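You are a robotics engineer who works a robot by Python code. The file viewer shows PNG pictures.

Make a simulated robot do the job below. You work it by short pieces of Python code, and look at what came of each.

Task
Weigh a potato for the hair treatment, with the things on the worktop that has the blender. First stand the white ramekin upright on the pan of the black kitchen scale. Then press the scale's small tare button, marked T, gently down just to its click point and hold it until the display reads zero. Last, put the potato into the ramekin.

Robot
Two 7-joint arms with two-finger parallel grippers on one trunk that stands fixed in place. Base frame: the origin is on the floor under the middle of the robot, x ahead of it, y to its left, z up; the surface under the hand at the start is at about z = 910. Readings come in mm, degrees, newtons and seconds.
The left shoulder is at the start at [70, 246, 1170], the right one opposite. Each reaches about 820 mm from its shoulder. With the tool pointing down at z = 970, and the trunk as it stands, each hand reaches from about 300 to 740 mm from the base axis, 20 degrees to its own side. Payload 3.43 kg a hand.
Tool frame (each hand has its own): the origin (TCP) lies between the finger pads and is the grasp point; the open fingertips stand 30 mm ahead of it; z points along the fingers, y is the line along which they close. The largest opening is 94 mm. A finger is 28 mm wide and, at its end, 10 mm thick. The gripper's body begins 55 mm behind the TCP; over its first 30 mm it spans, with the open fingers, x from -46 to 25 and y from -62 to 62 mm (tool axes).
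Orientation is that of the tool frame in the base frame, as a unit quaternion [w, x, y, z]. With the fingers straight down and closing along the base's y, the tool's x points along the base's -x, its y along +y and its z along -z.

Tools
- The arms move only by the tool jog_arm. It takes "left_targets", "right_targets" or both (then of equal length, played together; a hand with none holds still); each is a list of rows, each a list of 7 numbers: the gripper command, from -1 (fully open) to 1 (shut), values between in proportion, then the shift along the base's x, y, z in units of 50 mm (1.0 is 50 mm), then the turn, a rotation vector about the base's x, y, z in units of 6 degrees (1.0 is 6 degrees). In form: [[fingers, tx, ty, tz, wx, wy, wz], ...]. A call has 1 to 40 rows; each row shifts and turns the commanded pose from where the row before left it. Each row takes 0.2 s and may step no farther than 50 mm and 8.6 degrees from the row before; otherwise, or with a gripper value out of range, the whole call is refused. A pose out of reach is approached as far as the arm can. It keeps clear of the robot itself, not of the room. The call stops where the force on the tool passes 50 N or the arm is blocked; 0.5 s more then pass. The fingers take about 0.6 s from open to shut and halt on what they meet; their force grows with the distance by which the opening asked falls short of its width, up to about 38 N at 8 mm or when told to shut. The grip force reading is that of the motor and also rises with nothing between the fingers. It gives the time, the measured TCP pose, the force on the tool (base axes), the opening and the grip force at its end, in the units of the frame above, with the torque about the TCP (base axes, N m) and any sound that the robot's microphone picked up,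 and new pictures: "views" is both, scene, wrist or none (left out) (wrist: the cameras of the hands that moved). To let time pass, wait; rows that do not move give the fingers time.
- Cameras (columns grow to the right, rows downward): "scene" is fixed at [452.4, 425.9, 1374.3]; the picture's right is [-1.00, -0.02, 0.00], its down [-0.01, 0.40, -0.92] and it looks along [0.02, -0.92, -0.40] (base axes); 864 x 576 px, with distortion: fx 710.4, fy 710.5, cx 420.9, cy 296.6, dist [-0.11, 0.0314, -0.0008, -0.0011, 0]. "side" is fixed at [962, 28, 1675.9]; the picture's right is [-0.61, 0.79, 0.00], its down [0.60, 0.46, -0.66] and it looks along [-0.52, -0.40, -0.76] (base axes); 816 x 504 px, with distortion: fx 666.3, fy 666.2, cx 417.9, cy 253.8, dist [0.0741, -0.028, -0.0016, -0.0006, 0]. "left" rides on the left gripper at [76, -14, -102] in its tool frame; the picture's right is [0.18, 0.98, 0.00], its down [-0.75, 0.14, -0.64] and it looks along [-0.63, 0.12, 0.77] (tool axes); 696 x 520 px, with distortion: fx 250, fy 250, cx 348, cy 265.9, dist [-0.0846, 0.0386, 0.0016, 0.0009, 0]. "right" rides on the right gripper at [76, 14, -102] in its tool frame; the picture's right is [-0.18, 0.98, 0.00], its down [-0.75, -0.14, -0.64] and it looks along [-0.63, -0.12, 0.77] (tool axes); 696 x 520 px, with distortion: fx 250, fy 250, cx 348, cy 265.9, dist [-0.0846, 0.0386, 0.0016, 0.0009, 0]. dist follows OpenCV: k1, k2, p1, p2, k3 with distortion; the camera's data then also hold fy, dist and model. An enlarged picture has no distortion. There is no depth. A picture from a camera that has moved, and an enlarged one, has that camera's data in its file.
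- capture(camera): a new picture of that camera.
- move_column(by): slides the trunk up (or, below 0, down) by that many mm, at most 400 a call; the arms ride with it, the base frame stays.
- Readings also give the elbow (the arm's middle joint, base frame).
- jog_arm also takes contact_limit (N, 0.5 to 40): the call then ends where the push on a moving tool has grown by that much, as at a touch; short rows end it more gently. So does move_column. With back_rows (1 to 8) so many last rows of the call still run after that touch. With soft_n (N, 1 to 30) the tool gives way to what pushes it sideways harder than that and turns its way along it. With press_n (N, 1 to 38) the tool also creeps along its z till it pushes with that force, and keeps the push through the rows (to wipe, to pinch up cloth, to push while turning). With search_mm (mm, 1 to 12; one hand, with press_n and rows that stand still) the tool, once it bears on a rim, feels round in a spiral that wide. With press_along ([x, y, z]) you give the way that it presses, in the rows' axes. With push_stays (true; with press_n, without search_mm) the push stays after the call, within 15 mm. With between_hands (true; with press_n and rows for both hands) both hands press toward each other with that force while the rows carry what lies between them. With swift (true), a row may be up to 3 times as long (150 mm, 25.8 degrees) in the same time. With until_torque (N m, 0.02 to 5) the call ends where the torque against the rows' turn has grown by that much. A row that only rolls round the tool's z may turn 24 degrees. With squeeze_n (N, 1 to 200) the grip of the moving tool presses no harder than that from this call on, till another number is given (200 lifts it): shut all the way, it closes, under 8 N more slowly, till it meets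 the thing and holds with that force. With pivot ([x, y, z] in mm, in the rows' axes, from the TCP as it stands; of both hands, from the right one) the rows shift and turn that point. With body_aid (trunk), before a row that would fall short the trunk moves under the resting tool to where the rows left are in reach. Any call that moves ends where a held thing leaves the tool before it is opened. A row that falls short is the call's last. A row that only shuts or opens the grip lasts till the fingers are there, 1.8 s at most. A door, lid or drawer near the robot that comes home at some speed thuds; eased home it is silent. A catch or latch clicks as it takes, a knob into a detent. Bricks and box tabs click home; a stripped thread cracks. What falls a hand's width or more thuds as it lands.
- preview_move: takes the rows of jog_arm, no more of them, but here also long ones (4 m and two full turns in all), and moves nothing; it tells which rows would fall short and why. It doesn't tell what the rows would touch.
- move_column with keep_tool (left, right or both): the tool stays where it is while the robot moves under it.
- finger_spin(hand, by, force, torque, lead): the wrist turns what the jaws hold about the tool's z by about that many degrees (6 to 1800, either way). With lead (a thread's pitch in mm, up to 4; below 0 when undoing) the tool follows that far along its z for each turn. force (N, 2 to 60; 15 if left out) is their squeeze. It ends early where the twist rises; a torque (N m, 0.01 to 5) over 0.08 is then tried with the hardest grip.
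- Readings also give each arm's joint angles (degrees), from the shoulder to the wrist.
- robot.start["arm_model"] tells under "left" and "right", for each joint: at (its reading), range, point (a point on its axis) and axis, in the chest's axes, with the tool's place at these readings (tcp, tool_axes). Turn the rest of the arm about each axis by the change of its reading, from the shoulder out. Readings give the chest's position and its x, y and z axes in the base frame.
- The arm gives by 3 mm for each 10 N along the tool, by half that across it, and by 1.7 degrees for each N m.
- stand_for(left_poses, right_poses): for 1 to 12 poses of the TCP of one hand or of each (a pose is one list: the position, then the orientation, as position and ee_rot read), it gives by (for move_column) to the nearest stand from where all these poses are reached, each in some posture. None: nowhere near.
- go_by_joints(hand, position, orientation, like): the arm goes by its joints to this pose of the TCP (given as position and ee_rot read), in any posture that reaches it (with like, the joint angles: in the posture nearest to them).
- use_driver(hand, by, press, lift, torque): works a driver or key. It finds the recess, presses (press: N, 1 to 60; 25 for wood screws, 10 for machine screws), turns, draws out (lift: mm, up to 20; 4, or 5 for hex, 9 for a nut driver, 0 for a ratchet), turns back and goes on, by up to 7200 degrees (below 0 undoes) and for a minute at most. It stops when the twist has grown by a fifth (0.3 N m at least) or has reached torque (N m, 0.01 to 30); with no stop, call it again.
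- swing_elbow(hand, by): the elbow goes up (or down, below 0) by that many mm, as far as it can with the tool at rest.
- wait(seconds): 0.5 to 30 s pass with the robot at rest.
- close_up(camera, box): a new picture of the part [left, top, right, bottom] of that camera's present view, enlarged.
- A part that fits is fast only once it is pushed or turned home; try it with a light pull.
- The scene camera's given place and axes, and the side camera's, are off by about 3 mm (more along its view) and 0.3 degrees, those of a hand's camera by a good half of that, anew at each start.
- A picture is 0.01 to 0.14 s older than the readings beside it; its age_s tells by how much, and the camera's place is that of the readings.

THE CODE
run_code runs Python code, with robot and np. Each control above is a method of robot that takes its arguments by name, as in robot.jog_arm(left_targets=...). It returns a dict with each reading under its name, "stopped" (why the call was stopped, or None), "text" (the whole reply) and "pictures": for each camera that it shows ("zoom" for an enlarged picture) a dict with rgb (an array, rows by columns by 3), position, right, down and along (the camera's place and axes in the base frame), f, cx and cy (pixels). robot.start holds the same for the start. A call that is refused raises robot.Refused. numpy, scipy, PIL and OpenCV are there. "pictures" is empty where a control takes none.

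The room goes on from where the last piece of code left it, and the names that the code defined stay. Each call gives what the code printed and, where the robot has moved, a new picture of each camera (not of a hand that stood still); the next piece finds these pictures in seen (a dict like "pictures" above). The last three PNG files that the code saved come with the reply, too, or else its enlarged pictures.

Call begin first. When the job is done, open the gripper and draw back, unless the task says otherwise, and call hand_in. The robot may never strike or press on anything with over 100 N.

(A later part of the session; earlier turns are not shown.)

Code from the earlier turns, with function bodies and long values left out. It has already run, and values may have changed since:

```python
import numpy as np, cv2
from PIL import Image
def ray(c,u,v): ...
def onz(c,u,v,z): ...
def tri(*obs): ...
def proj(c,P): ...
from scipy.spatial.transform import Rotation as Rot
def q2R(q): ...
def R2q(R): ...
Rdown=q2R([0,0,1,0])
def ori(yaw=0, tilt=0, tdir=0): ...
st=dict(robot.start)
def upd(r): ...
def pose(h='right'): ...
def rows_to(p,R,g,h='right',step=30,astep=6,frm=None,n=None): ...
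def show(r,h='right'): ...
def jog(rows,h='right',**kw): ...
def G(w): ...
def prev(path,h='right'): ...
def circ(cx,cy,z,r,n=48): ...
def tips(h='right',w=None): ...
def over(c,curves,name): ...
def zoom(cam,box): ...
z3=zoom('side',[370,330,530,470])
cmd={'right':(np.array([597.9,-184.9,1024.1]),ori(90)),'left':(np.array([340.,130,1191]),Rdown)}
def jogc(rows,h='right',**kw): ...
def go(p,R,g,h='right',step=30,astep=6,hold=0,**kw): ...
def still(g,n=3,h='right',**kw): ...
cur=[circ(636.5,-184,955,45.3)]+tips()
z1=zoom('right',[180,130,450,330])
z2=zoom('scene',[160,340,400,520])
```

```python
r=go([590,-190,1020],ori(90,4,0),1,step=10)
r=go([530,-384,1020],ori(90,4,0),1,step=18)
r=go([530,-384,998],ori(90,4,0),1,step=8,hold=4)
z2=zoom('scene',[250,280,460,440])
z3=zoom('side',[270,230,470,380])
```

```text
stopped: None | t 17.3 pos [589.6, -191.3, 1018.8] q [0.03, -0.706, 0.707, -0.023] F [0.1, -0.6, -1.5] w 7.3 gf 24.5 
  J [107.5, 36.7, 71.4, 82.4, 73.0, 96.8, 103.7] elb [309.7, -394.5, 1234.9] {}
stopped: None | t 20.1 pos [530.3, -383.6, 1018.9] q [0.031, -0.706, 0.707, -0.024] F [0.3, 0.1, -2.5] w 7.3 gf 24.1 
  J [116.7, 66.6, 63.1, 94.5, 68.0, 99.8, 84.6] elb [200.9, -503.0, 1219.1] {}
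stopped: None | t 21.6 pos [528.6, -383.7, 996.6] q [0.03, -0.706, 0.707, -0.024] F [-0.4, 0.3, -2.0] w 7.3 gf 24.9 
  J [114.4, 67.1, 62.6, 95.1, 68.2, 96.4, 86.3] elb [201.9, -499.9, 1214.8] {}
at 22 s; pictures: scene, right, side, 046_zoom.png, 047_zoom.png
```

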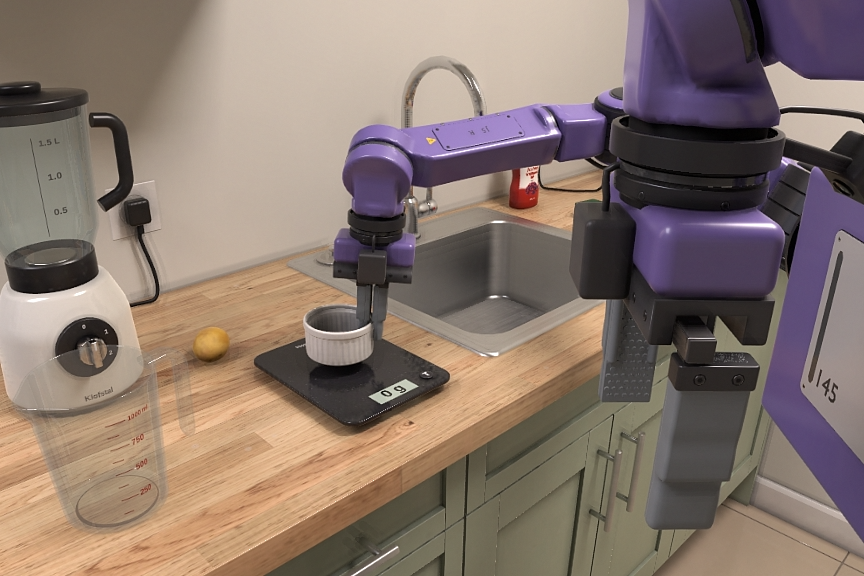

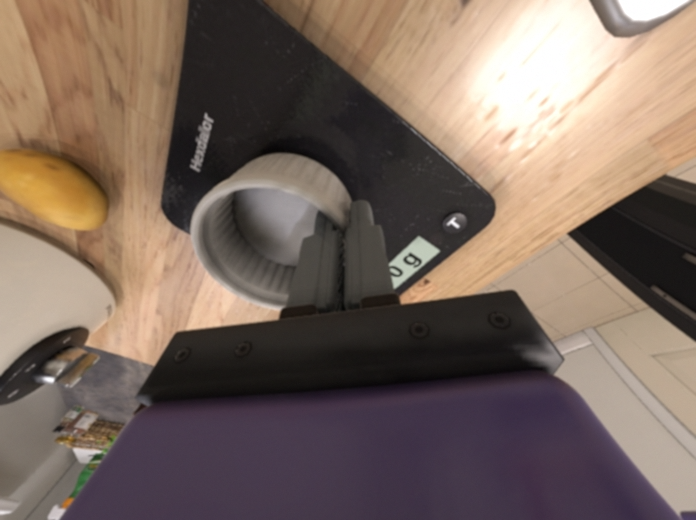

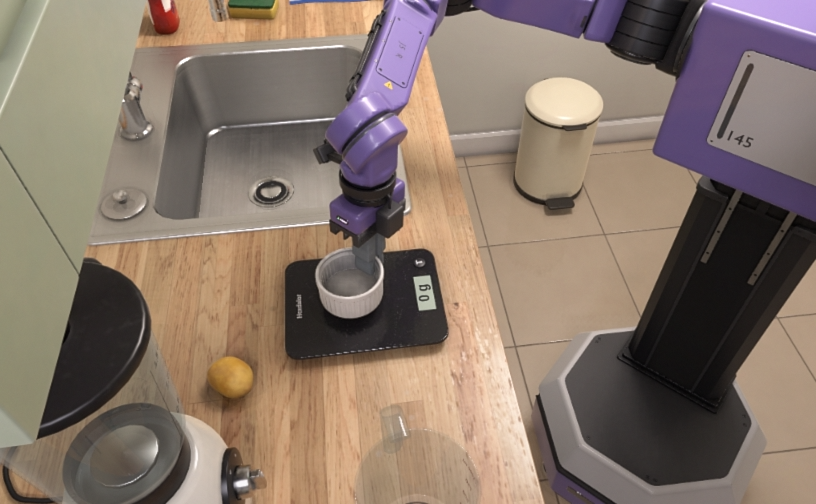

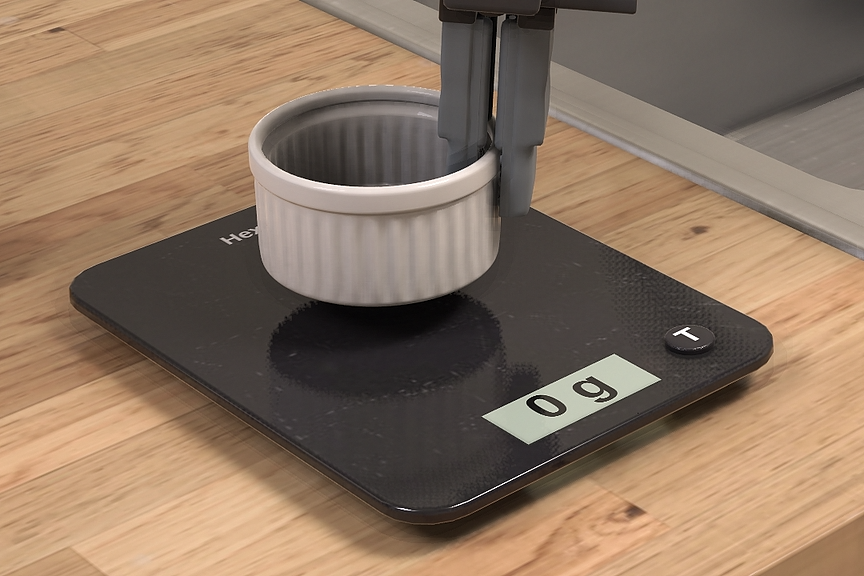

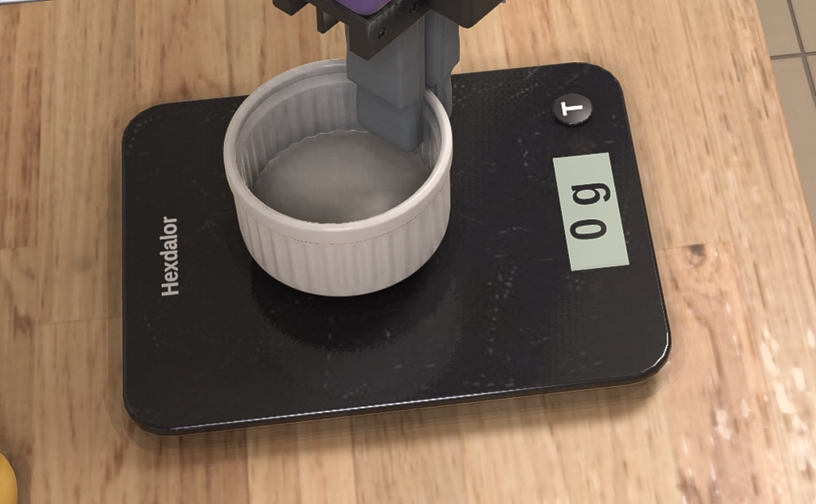

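```python
r=go([530,-384,987],ori(90,4,0),1,step=4)
r=go([530,-384,977],ori(90,4,0),1,step=0.8,contact_limit=2)
r=still(1,4)
z2=zoom('scene',[250,280,460,440])
```

```text
stopped: None | t 22.7 pos [530.2, -386.0, 986.5] q [0.03, -0.706, 0.707, -0.024] F [0.8, -0.3, -1.6] w 7.3 gf 24.9 
  J [113.2, 67.0, 62.4, 95.0, 68.4, 94.8, 87.1] elb [204.5, -502.4, 1210.8] {}
stopped: stopped in row 11 (right hand): the force on the tool changed by as much as was asked; the commanded pose now lies on the row's line, as far along as the tool got | t 25.5 pos [529.5, -385.9, 979.8] q [0.03, -0.706, 0.707, -0.024] F [-0.3, 0.1, -0.9] w 7.3 gf 24.6 
  J [112.5, 66.9, 62.3, 95.0, 68.5, 93.7, 87.6] elb [201.3, -503.5, 1211.2] {}
time: 25.5
left_position: [340.5, 129.6, 1192.1]
left_ee_rot: [0.0, 0.0, 1.0, 0.0]
left_force: [-0.2, 0.3, -0.9]
left_wrist_torque: [0.02, 0.0, 0.0]
left_width: 94.0
left_grasp_force: 0.1
left_joint angles: [159.2, 41.5, 58.0, 120.8, -6.6, -104.0, 95.1]
left_elbow: [166.9, 417.5, 1380.7]
right_position: [529.5, -385.9, 979.8]
right_ee_rot: [0.03, -0.706, 0.707, -0.024]
right_force: [-0.3, 0.1, -0.
stopped: None | t 26.3 pos [529.6, -386.0, 979.8] q [0.03, -0.706, 0.707, -0.024] F [-0.1, 0.0, -1.8] w 7.3 gf 25.0 
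  J [112.5, 66.9, 62.3, 95.0, 68.5, 93.7, 87.6] elb [201.3, -503.5, 1211.2] {}
at 26 s; pictures: scene, right, side, 052_zoom.png
```

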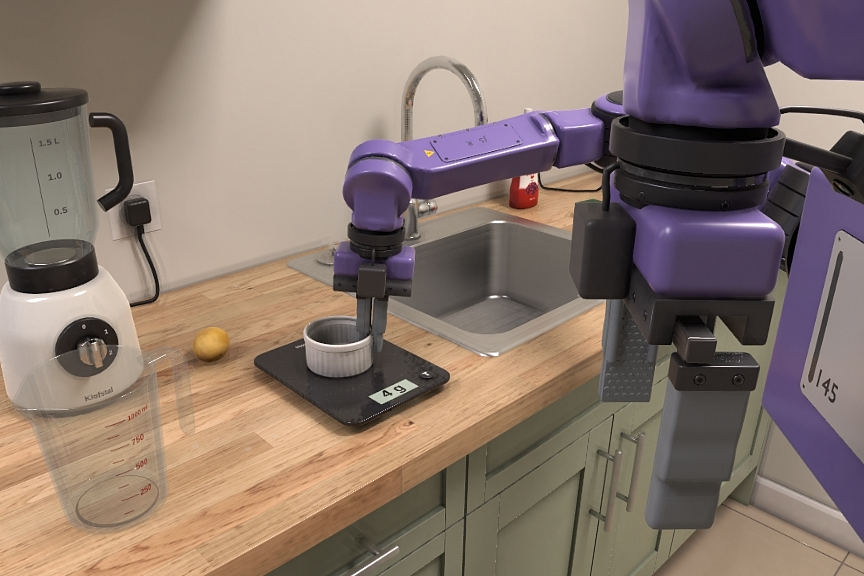

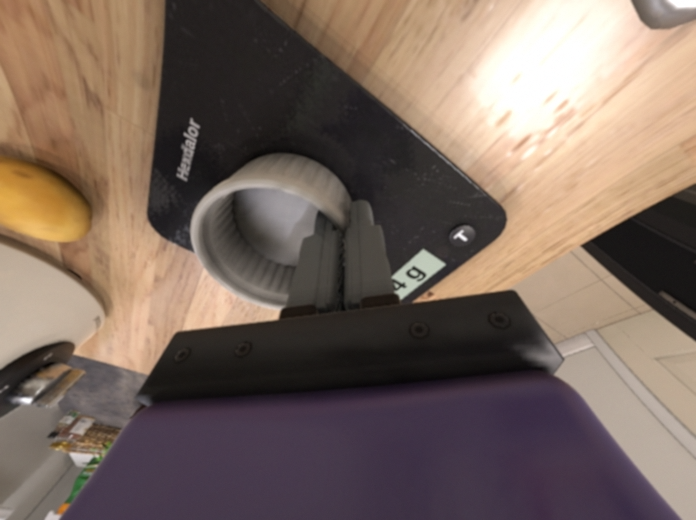

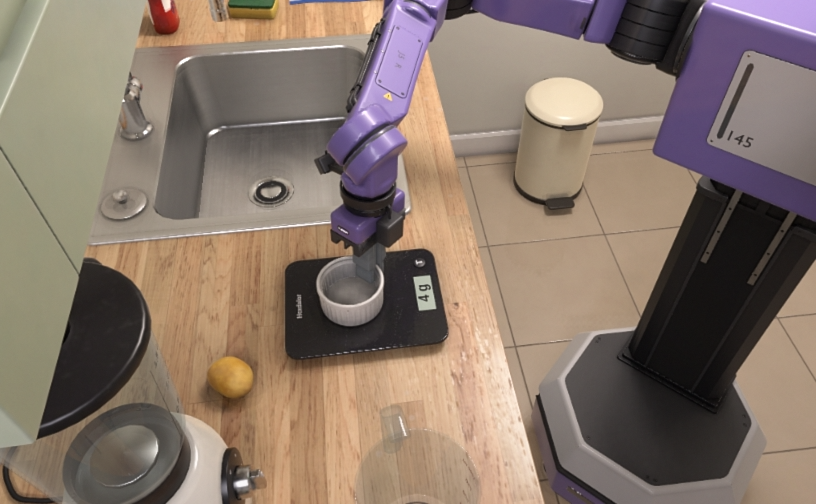

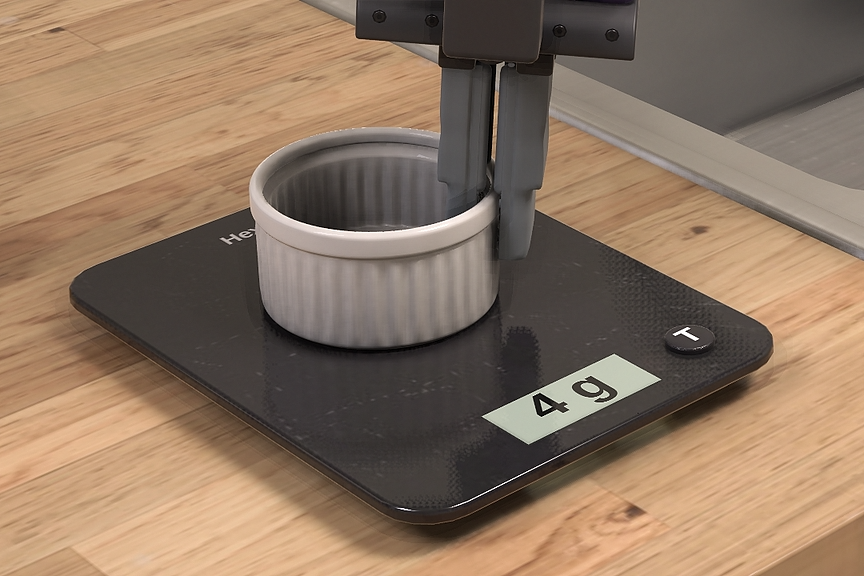

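```python
r=jogc([[1,0,0,-0.01,0,0,0],[1,0,0,0,0,0,0],[1,0,0,0,0,0,0]])
r=jogc([[G(12),0,0,0,0,0,0]]*2+[[G(20),0,0,0,0,0,0]]*2+[[G(32),0,0,0,0,0,0]]*3)
p=cmd['right'][0]
r=go(p+[-2,0,55],None,G(32),step=8,hold=3)
z2=zoom('scene',[250,280,460,440])
z3=zoom('side',[270,230,470,380])
```

```text
stopped: None | t 27.0 pos [529.6, -386.0, 979.8] q [0.03, -0.706, 0.707, -0.024] F [0.4, -0.4, -1.6] w 7.3 gf 24.6 
  J [112.5, 66.9, 62.3, 95.0, 68.5, 93.7, 87.6] elb [201.3, -503.5, 1211.2] {}
stopped: None | t 29.2 pos [530.1, -385.4, 978.9] q [0.03, -0.706, 0.707, -0.024] F [-0.1, 0.1, -0.6] w 32.5 gf 0.1 
  J [112.3, 66.9, 62.3, 94.9, 68.6, 93.5, 87.7] elb [204.2, -502.9, 1209.7] {}
stopped: None | t 31.3 pos [527.2, -384.7, 1035.4] q [0.03, -0.706, 0.707, -0.024] F [0.2, 0.6, 0.0] w 32.5 gf 0.0 
  J [119.2, 66.8, 62.6, 94.7, 67.9, 102.2, 83.4] elb [197.2, -502.2, 1223.9] {}
at 31 s; pictures: scene, right, side, 057_zoom.png, 058_zoom.png
```

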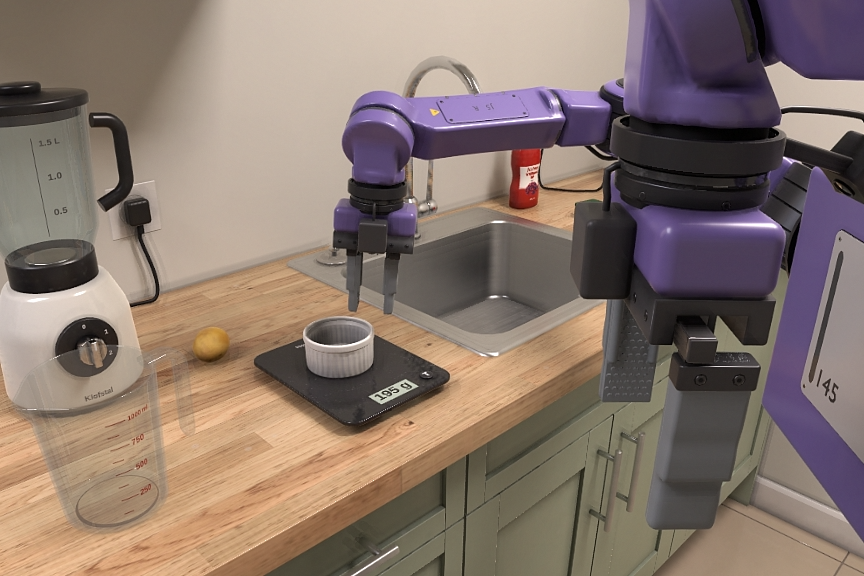

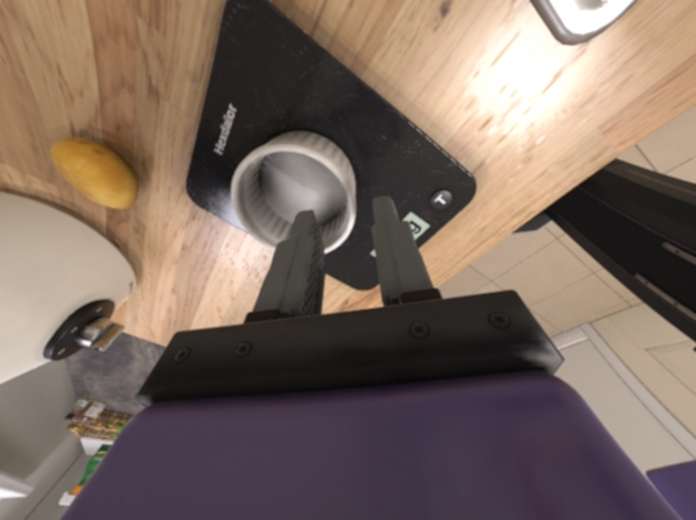

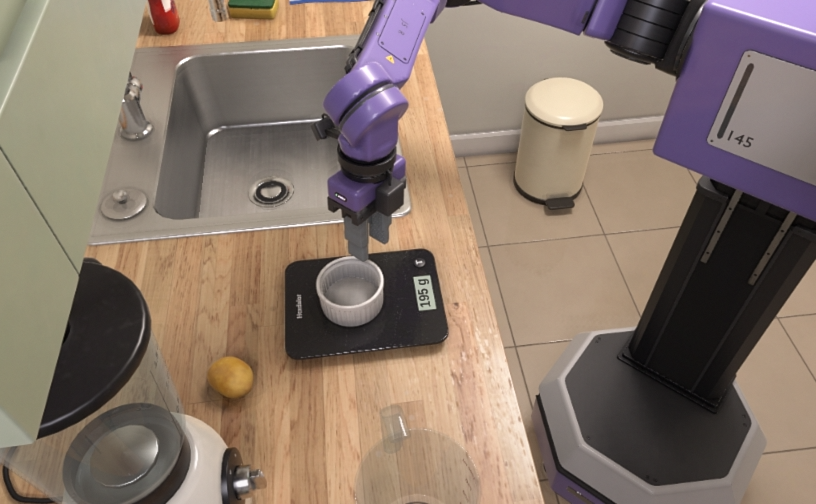

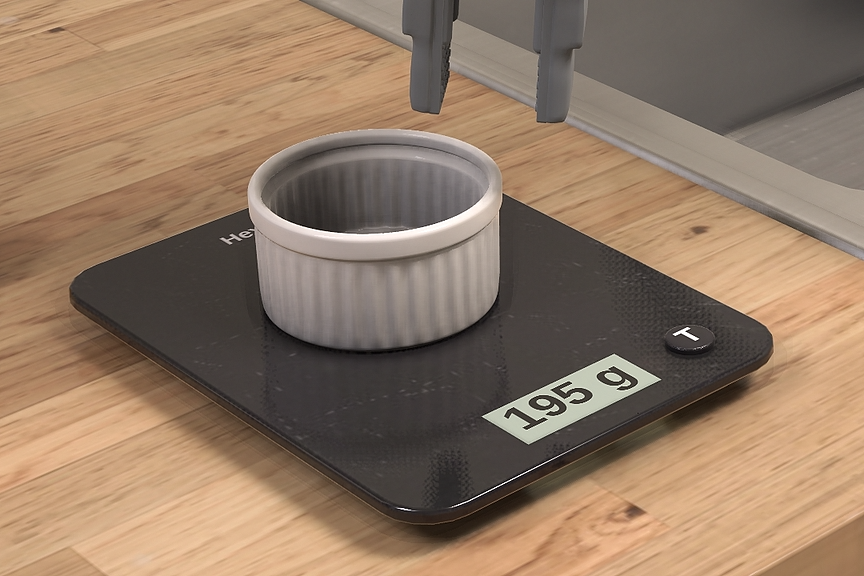

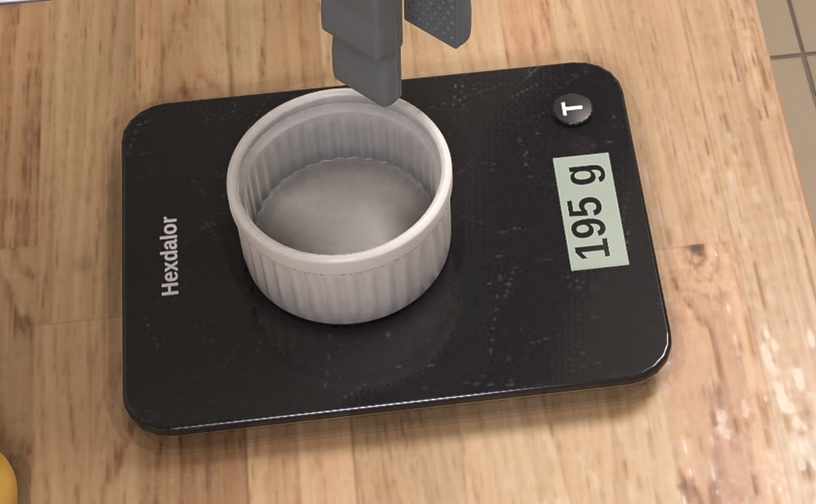

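```python
print('T from wrist',onz(seen['right'],442,199,931).round(1))
wprev=seen['right']
r=go([460,-353,1030],ori(90),1,step=15)
r=go([460,-353,978],ori(90),1,step=8,hold=3)
cur=[circ(461.8,-354,930.5,8.5)]+tips()
z1=zoom('right',[280,140,410,240]);over(z1,cur,'o1.png')
z2=zoom('scene',[365,320,485,410]);over(z2,cur,'o2.png')
z3=zoom('side',[370,215,480,315]);over(z3,cur,'o3.png')
```

```text
T from wrist [ 456.9 -353.4  931. ]
stopped: None | t 33.1 pos [459.3, -352.3, 1032.5] q [0.001, 0.708, -0.706, 0.0] F [-0.2, 0.2, 0.3] w 0.6 gf 0.1 
  J [123.7, 73.5, 60.8, 110.3, 64.2, 109.5, 89.2] elb [164.0, -516.7, 1214.5] {}
stopped: None | t 35.2 pos [460.3, -352.6, 979.5] q [0.001, 0.708, -0.706, -0.001] F [0.3, -0.5, 0.7] w 0.6 gf 0.1 
  J [117.8, 73.7, 58.8, 111.0, 64.4, 100.5, 93.9] elb [168.7, -517.0, 1207.0] {}
at 35 s; pictures: scene, right, side, o1.png, o2.png, o3.png
```

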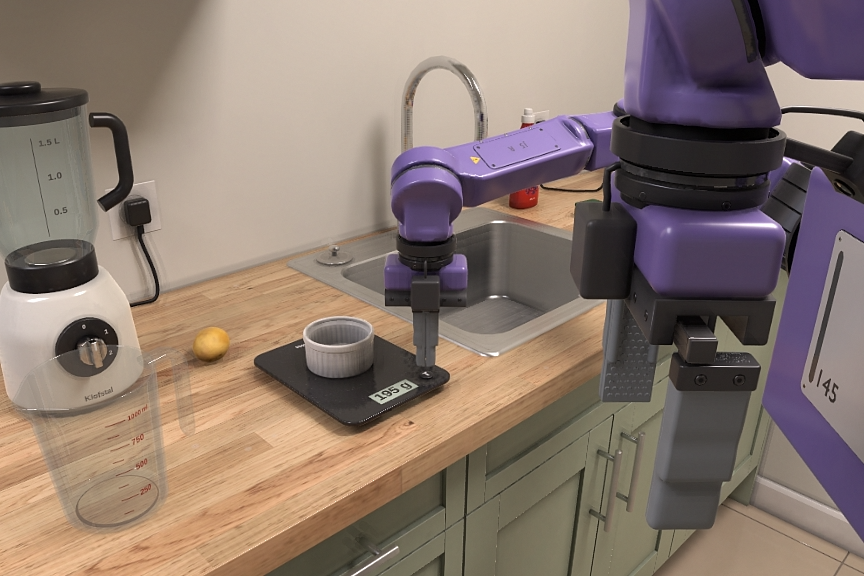

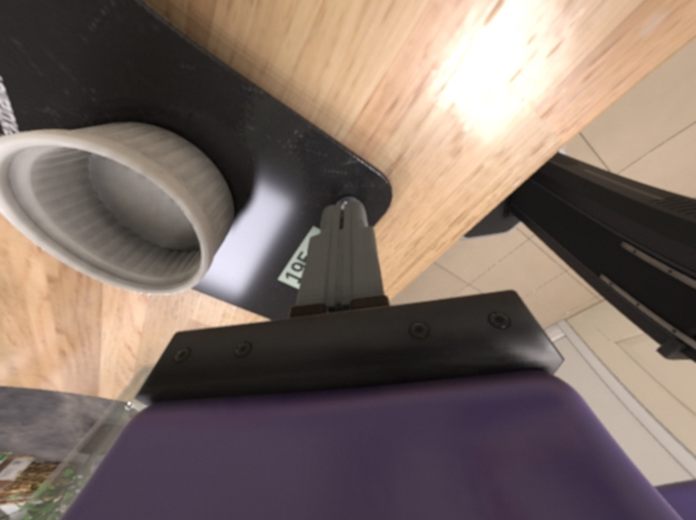

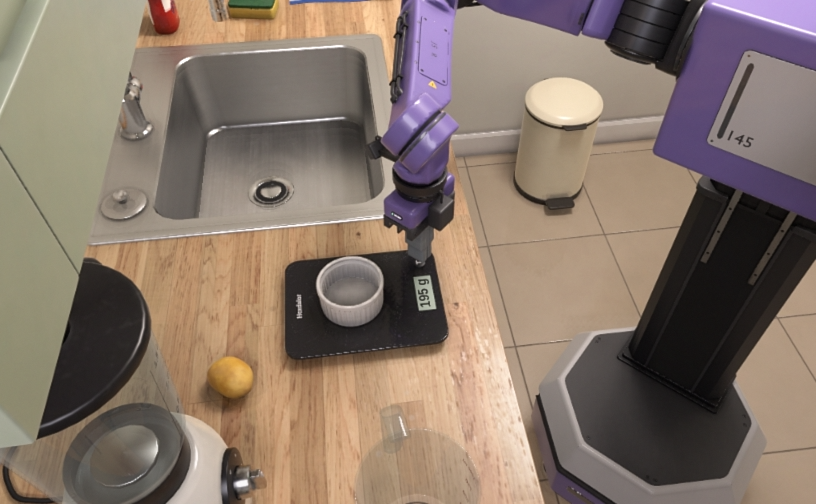

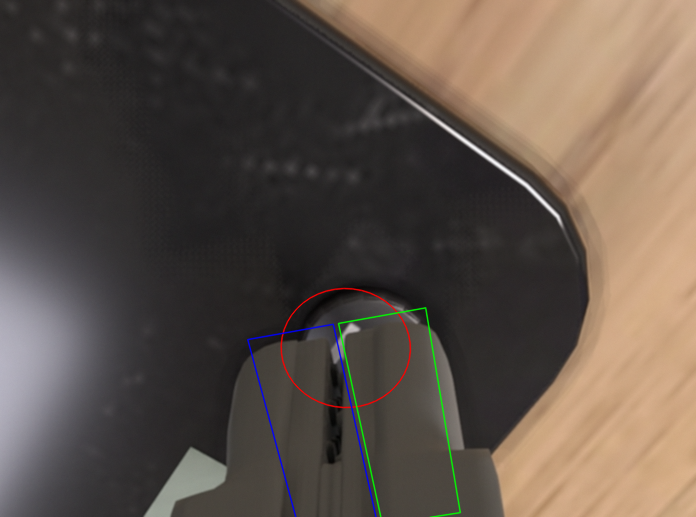

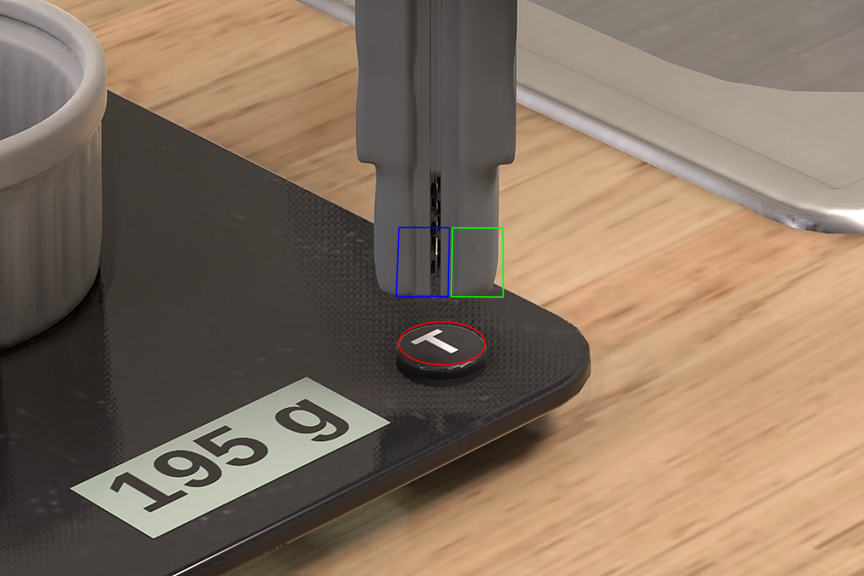

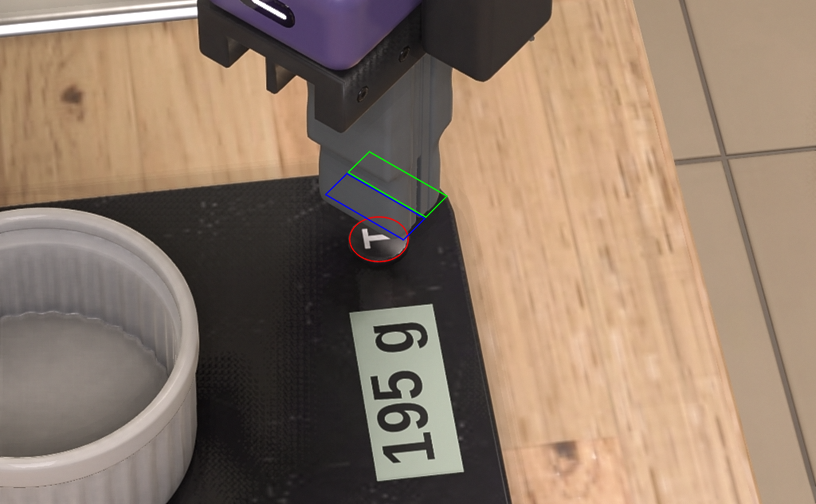

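```python
r=go([459,-353,965],ori(90),1,step=3,hold=3)
r=robot.wait(seconds=1.0);upd(r);show(r);F0=np.array(r['right_force'])
r=go([459,-353,957],ori(90),1,step=0.3,contact_limit=1.0)
print(r['text'])
z2=zoom('scene',[365,320,485,410])
```

```text
stopped: None | t 36.9 pos [458.8, -351.0, 966.0] q [0.001, 0.708, -0.706, -0.001] F [0.2, -0.7, 0.5] w 0.6 gf 0.1 
  J [116.4, 73.8, 58.3, 111.1, 64.4, 98.3, 95.0] elb [172.0, -516.3, 1201.5] {}
stopped: None | t 37.9 pos [458.8, -351.1, 966.1] q [0.001, 0.708, -0.706, -0.001] F [0.2, -0.2, -0.2] w 0.6 gf 0.0 
  J [116.4, 73.8, 58.3, 111.1, 64.4, 98.3, 94.9] elb [172.0, -516.3, 1201.5] {}
stopped: stopped in row 21 (right hand): the force on the tool changed by as much as was asked; the commanded pose now lies on the row's line, as far along as the tool got | t 42.6 pos [458.4, -351.8, 961.0] q [0.001, 0.708, -0.706, -0.001] F [-0.2, 0.5, -0.5] w 0.6 gf 0.1 
  J [115.7, 73.6, 58.1, 110.9, 64.5, 97.2, 95.5] elb [171.8, -516.5, 1200.9] {}
time: 42.6
left_position: [338.8, 130.9, 1192.1]
left_ee_rot: [0.0, 0.0, 1.0, 0.0]
left_force: [1.1, 1.0, -0.5]
left_wrist_torque: [0.01, 0.0, 0.01]
left_width: 94.0
left_grasp_force: 0.2
left_joint angles: [159.2, 41.5, 58.0, 120.8, -6.6, -104.0, 95.1]
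left_elbow: [166.9, 417.5, 1380.7]
right_position: [458.4, -351.8, 961.0]
right_ee_rot: [0.001, 0.708, -0.706, -0.001]
right_force: [-0.2, 0.5, -0
time: 42.6
left_position: [338.8, 130.9, 1192.1]
left_ee_rot: [0.0, 0.0, 1.0, 0.0]
left_force: [1.1, 1.0, -0.5]
left_wrist_torque: [0.01, 0.0, 0.01]
left_width: 94.0
left_grasp_force: 0.2
left_joint angles: [159.2, 41.5, 58.0, 120.8, -6.6, -104.0, 95.1]
left_elbow: [166.9, 417.5, 1380.7]
right_position: [458.4, -351.8, 961.0]
right_ee_rot: [0.001, 0.708, -0.706, -0.001]
right_force: [-0.2, 0.5, -0.5]
right_wrist_torque: [0.04, 0.0, -0.05]
right_width: 0.6
right_grasp_force: 0.1
right_joint angles: [115.7, 73.6, 58.1, 110.9, 64.5, 97.2, 95.5]
right_elbow: [171.8, -516.5, 1200.9]
right joints allow a turn about the tool's z of: [80.0, -270.0]
trunk travel left (down, up): [-750.0, 90.0]
chest position: [-0.2, -0.2, 1170.0]
chest axes: [[1.0, 0.0, 0.0], [0.0, 1.0, 0.0], [0.0, 0.0, 1.0]]
stopped in row 21 (right hand): the force on the tool changed by as much as was asked; the commanded pose now lies on the row's line, as far along as the tool got
at 43 s; pictures: scene, right, side, 069_zoom.png
```

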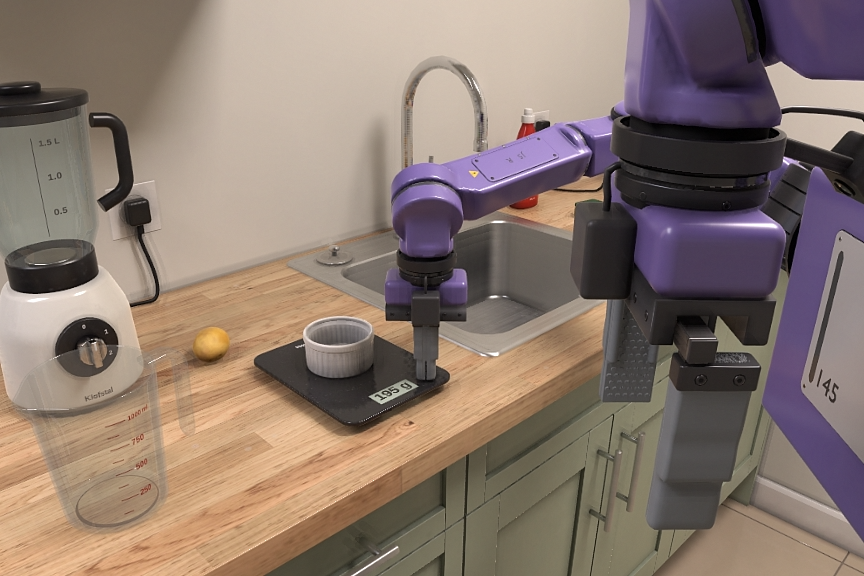

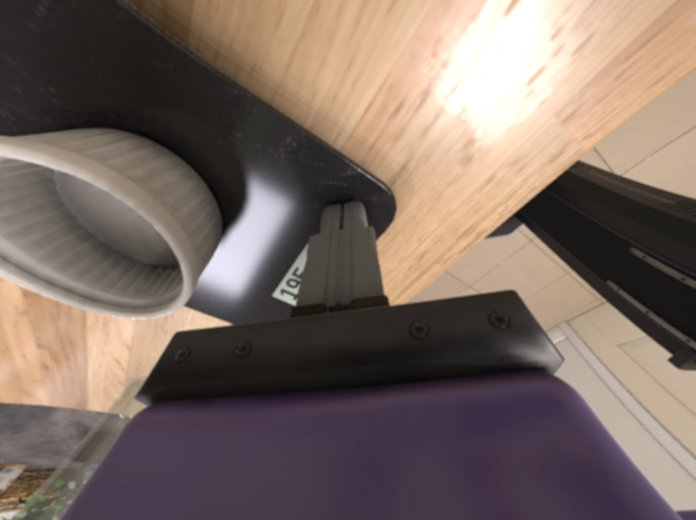

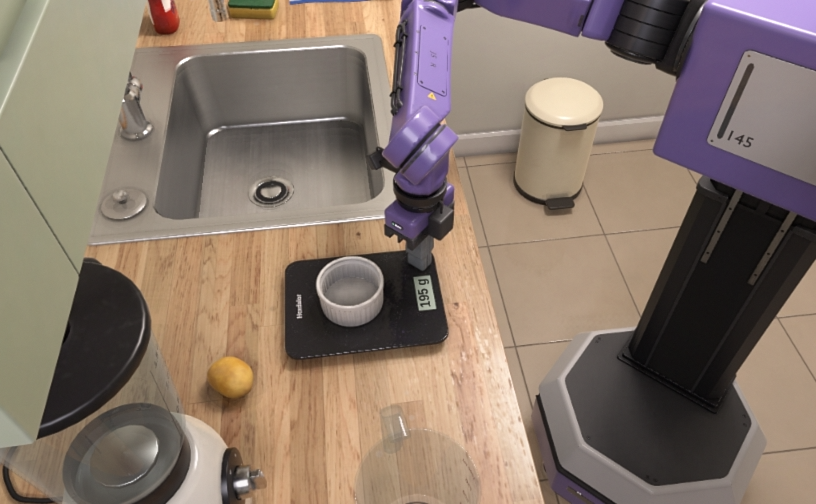

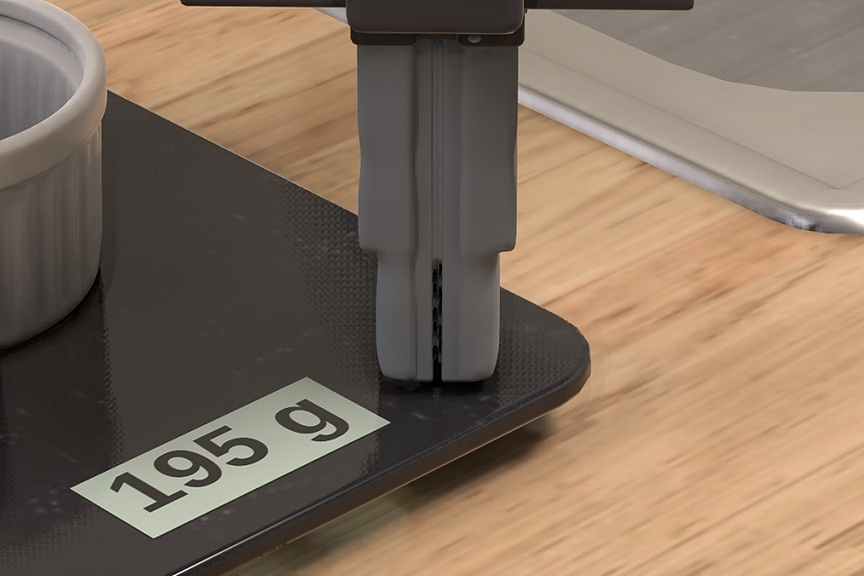

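```python
def extra(r):
    return [l for l in r['text'].split('\n') if not l.startswith(('left_','right_','time','trunk','chest','right joints','left joints'))]
def disp():
    return robot.capture(camera='scene')['pictures']['scene']['rgb'][378:405,368:418].astype(float)
d0=disp()
for i in range(10):
    r=upd(robot.jog_arm(right_targets=[[1,0,0,-0.3/50,0,0,0]]+[[1,0,0,0,0,0,0]]*3))
    cmd['right']=(cmd['right'][0]+[0,0,-0.3],cmd['right'][1])
    dd=np.abs(disp()-d0).mean()
    ex=extra(r)
    print(i,r['time'],r['right_position'],r['right_force'],round(dd,1),ex)
    if 'click' in r['text'].lower() or r['right_force'][2]>4 or dd>7 or r['stopped']: break
z2=zoom('scene',[365,320,485,410])
```

```text
0 43.5 [458.4, -351.8, 961.0] [0.3, 0.4, 0.8] 0.8 []
1 44.4 [458.4, -351.8, 961.0] [-0.4, -0.2, 1.0] 0.9 []
2 45.3 [458.8, -352.0, 959.8] [-0.7, -0.4, 0.9] 0.9 []
3 46.2 [458.8, -352.0, 959.7] [0.4, 0.4, 1.4] 0.9 []
4 47.1 [458.8, -352.0, 959.7] [-0.4, 0.4, 1.5] 1.0 []
5 48.0 [459.3, -352.5, 959.1] [0.5, -0.1, 1.2] 1.1 ['heard: click']
at 48 s; pictures: scene, side, 084_zoom.png
```

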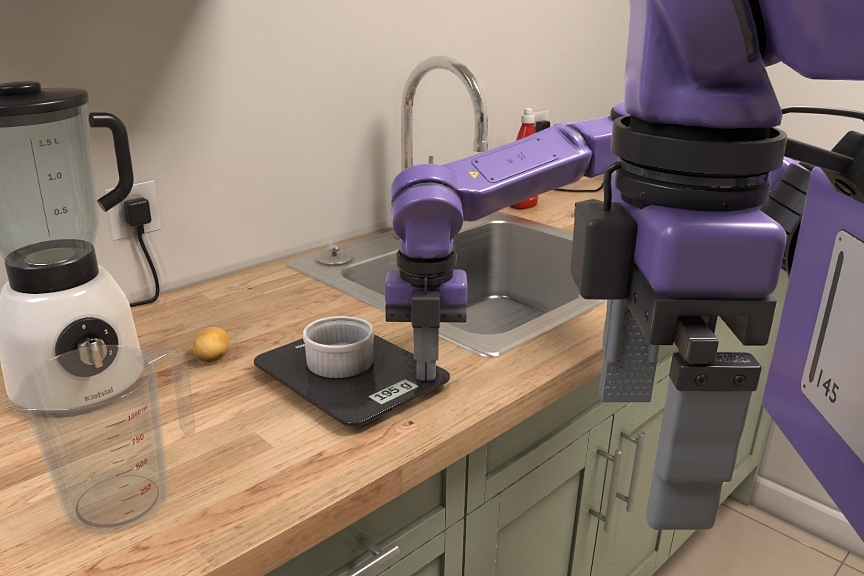

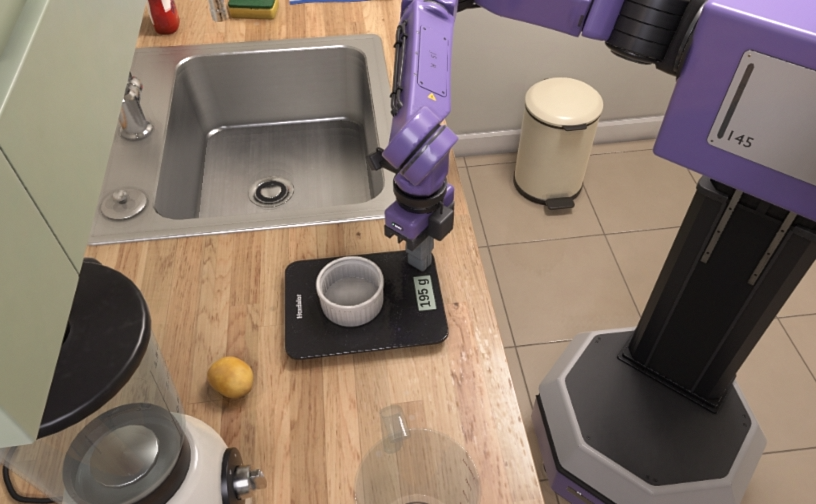

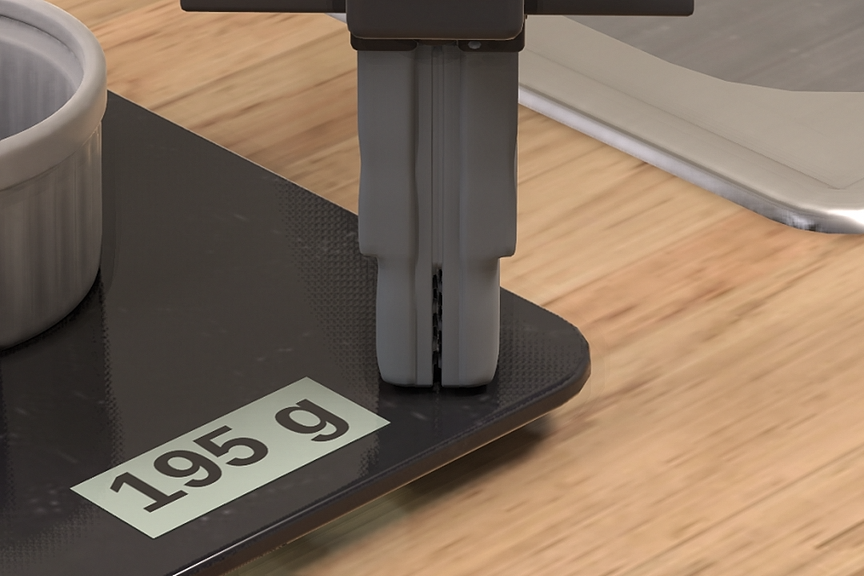

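```python
for i in range(8):
    r=upd(robot.wait(seconds=0.5))
    dd=np.abs(disp()-d0).mean()
    print(i,r['time'],r['right_position'],r['right_force'],round(dd,1),extra(r))
    if dd>7: break
z2=zoom('scene',[365,320,485,410])
```

```text
0 48.5 [459.3, -352.5, 959.1] [0.4, -0.1, 2.4] 1.1 []
1 49.0 [459.3, -352.5, 959.1] [0.0, -1.3, 2.1] 1.1 []
2 49.5 [459.3, -352.5, 959.1] [0.0, -0.4, 1.4] 1.1 []
3 50.0 [459.3, -352.5, 959.1] [0.5, -0.4, 2.2] 1.1 []
4 50.6 [459.3, -352.5, 959.1] [-0.2, -0.1, 1.3] 1.1 []
5 51.1 [459.3, -352.5, 959.1] [0.3, 0.9, 1.3] 1.1 []
6 51.6 [459.3, -352.5, 959.1] [0.5, 0.4, 2.4] 1.1 []
7 52.1 [459.3, -352.5, 959.1] [0.2, 0.2, 1.2] 1.1 []
at 52 s; pictures: scene, side, 102_zoom.png
```

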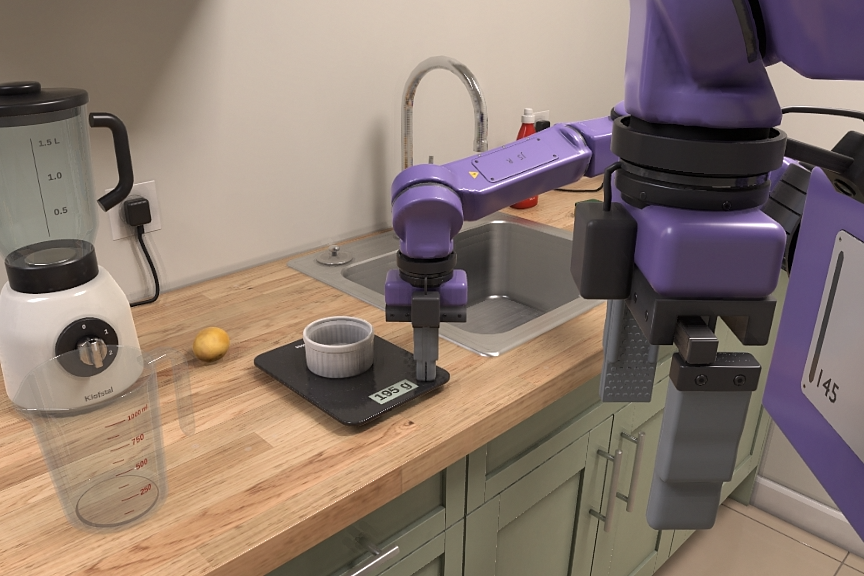

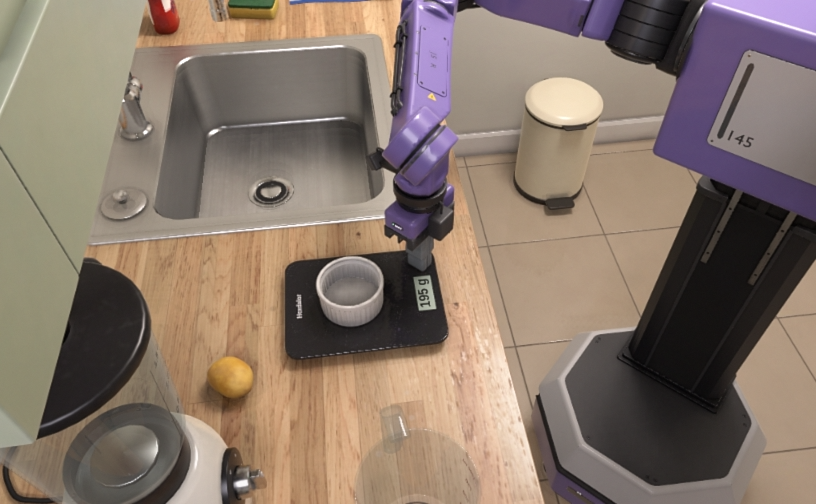

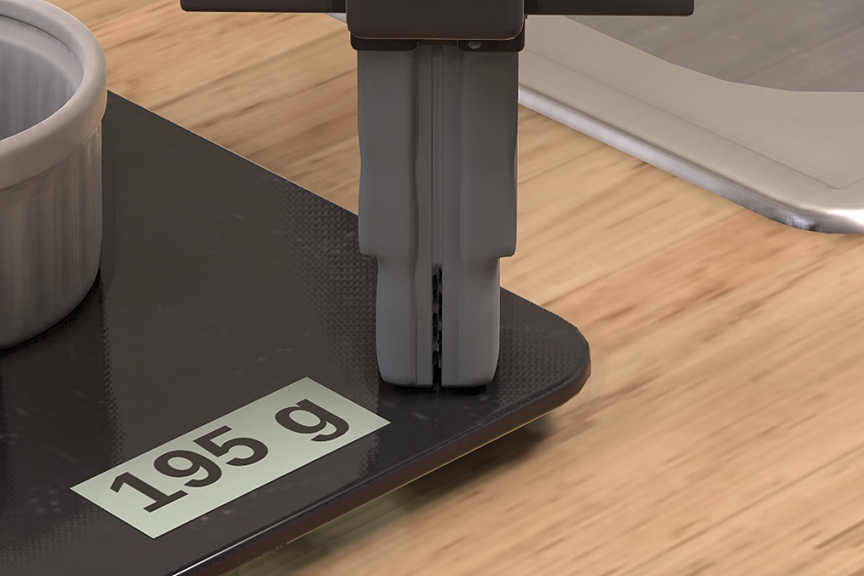

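```python
done=False
for k in range(3):
    r=upd(robot.jog_arm(right_targets=[[1,0,0,-0.2/50,0,0,0]]+[[1,0,0,0,0,0,0]]*3))
    cmd['right']=(cmd['right'][0]+[0,0,-0.2],cmd['right'][1])
    print('step',k,r['time'],r['right_position'],r['right_force'],extra(r))
    Fs=[]
    for i in range(3):
        dd=np.abs(disp()-d0).mean()
        if dd>5: done=True;break
        r=upd(robot.wait(seconds=1.0));Fs.append(r['right_force'][2])
        print('  ',r['time'],r['right_position'],r['right_force'],round(dd,1),extra(r))
    if done or np.abs(disp()-d0).mean()>5 or np.mean(Fs)>3.2: break
z2=zoom('scene',[365,320,485,410])
```

```text
step 0 52.9 [459.3, -352.5, 959.1] [-0.1, 0.4, 1.8] []
   53.9 [459.3, -352.5, 959.1] [0.2, -1.1, 1.4] 1.1 []
   54.9 [459.3, -352.5, 959.1] [-0.4, 0.7, 1.9] 1.1 []
   55.9 [459.3, -352.5, 959.1] [-0.1, 0.0, 2.8] 1.0 []
step 1 56.8 [459.3, -352.5, 959.1] [-0.7, 0.3, 0.7] []
   57.8 [459.3, -352.5, 959.1] [-0.6, 0.2, 1.2] 1.1 []
   58.8 [459.3, -352.5, 959.1] [1.6, 1.3, 1.5] 1.1 []
   59.8 [459.3, -352.5, 959.1] [0.7, 0.3, 2.0] 1.1 []
step 2 60.7 [459.3, -352.5, 959.1] [-0.4, -0.1, 1.4] []
   61.7 [459.3, -352.5, 959.1] [0.1, -0.4, 1.2] 1.0 []
   62.7 [459.3, -352.5, 959.1] [-0.2, 0.2, 0.6] 1.1 []
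   63.7 [459.3, -352.5, 959.1] [0.8, 0.9, 1.6] 1.1 []
at 64 s; pictures: scene, side, 128_zoom.png
```

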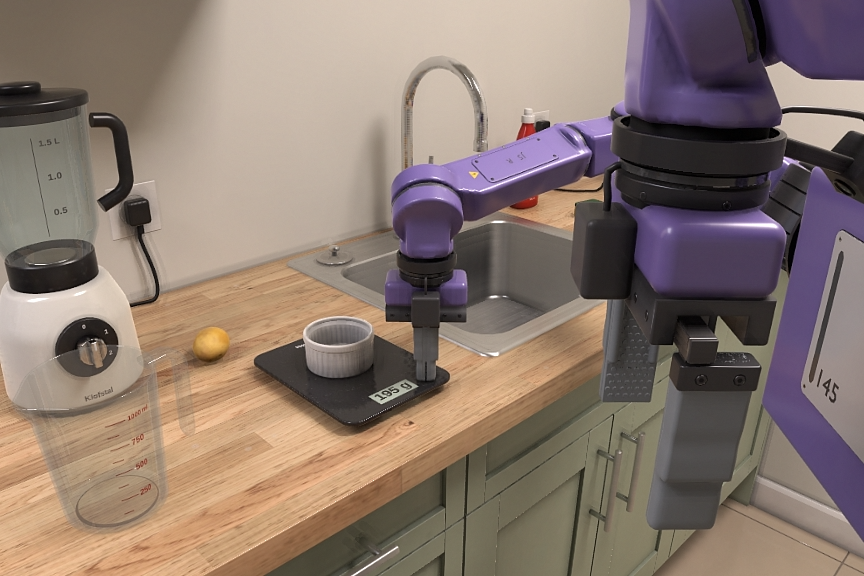

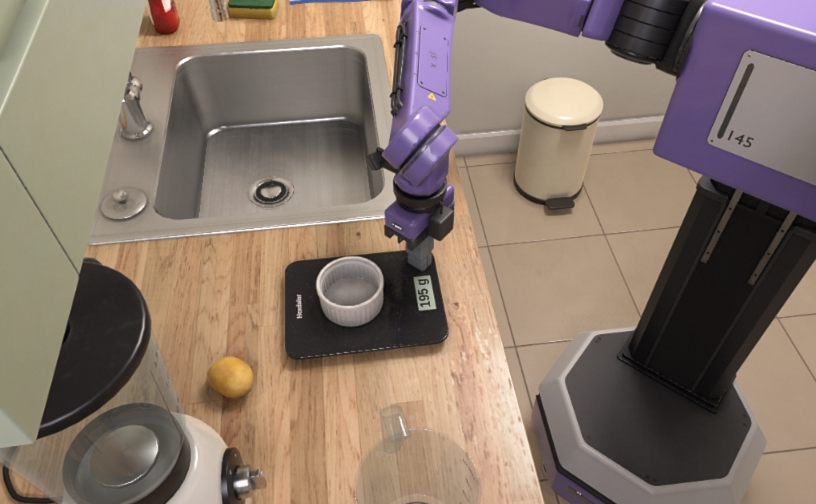

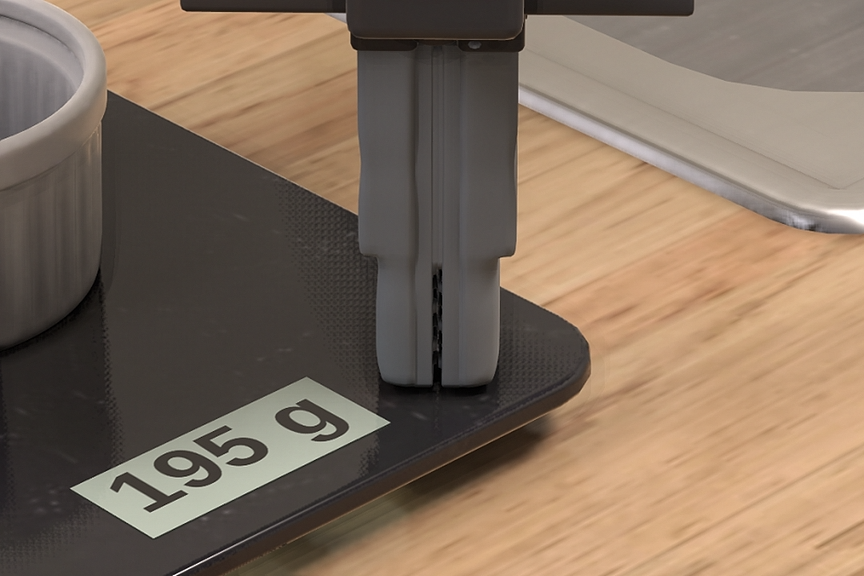

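```python
zprev=959.1
for k in range(6):
    r=upd(robot.jog_arm(right_targets=[[1,0,0,-0.2/50,0,0,0]]+[[1,0,0,0,0,0,0]]*4))
    cmd['right']=(cmd['right'][0]+[0,0,-0.2],cmd['right'][1])
    print('step',k,r['time'],r['right_position'],r['right_force'],extra(r))
    if r['right_position'][2]<zprev-0.15 or r['right_force'][2]>3.3 or extra(r): break
for i in range(6):
    dd=np.abs(disp()-d0).mean()
    if dd>5: print('changed',dd);break
    r=upd(robot.wait(seconds=0.5))
    print('  ',r['time'],r['right_position'],r['right_force'],round(dd,1),extra(r))
z2=zoom('scene',[365,320,485,410])
```

```text
step 0 64.8 [459.3, -352.5, 958.7] [0.6, -0.5, 2.4] []
   65.3 [459.3, -352.5, 958.7] [-0.3, -0.5, 2.2] 1.1 []
   65.8 [459.3, -352.5, 958.7] [0.5, -0.1, 1.6] 1.1 []
   66.3 [459.3, -352.5, 958.7] [-0.7, -0.7, 1.8] 1.1 []
   66.8 [459.3, -352.5, 958.7] [0.1, -0.3, 1.8] 1.1 []
   67.4 [459.3, -352.5, 958.7] [0.3, 0.3, 2.4] 1.1 []
   67.9 [459.3, -352.5, 958.7] [-0.1, 0.8, 2.4] 1.1 []
at 68 s; pictures: scene, side, 143_zoom.png
```

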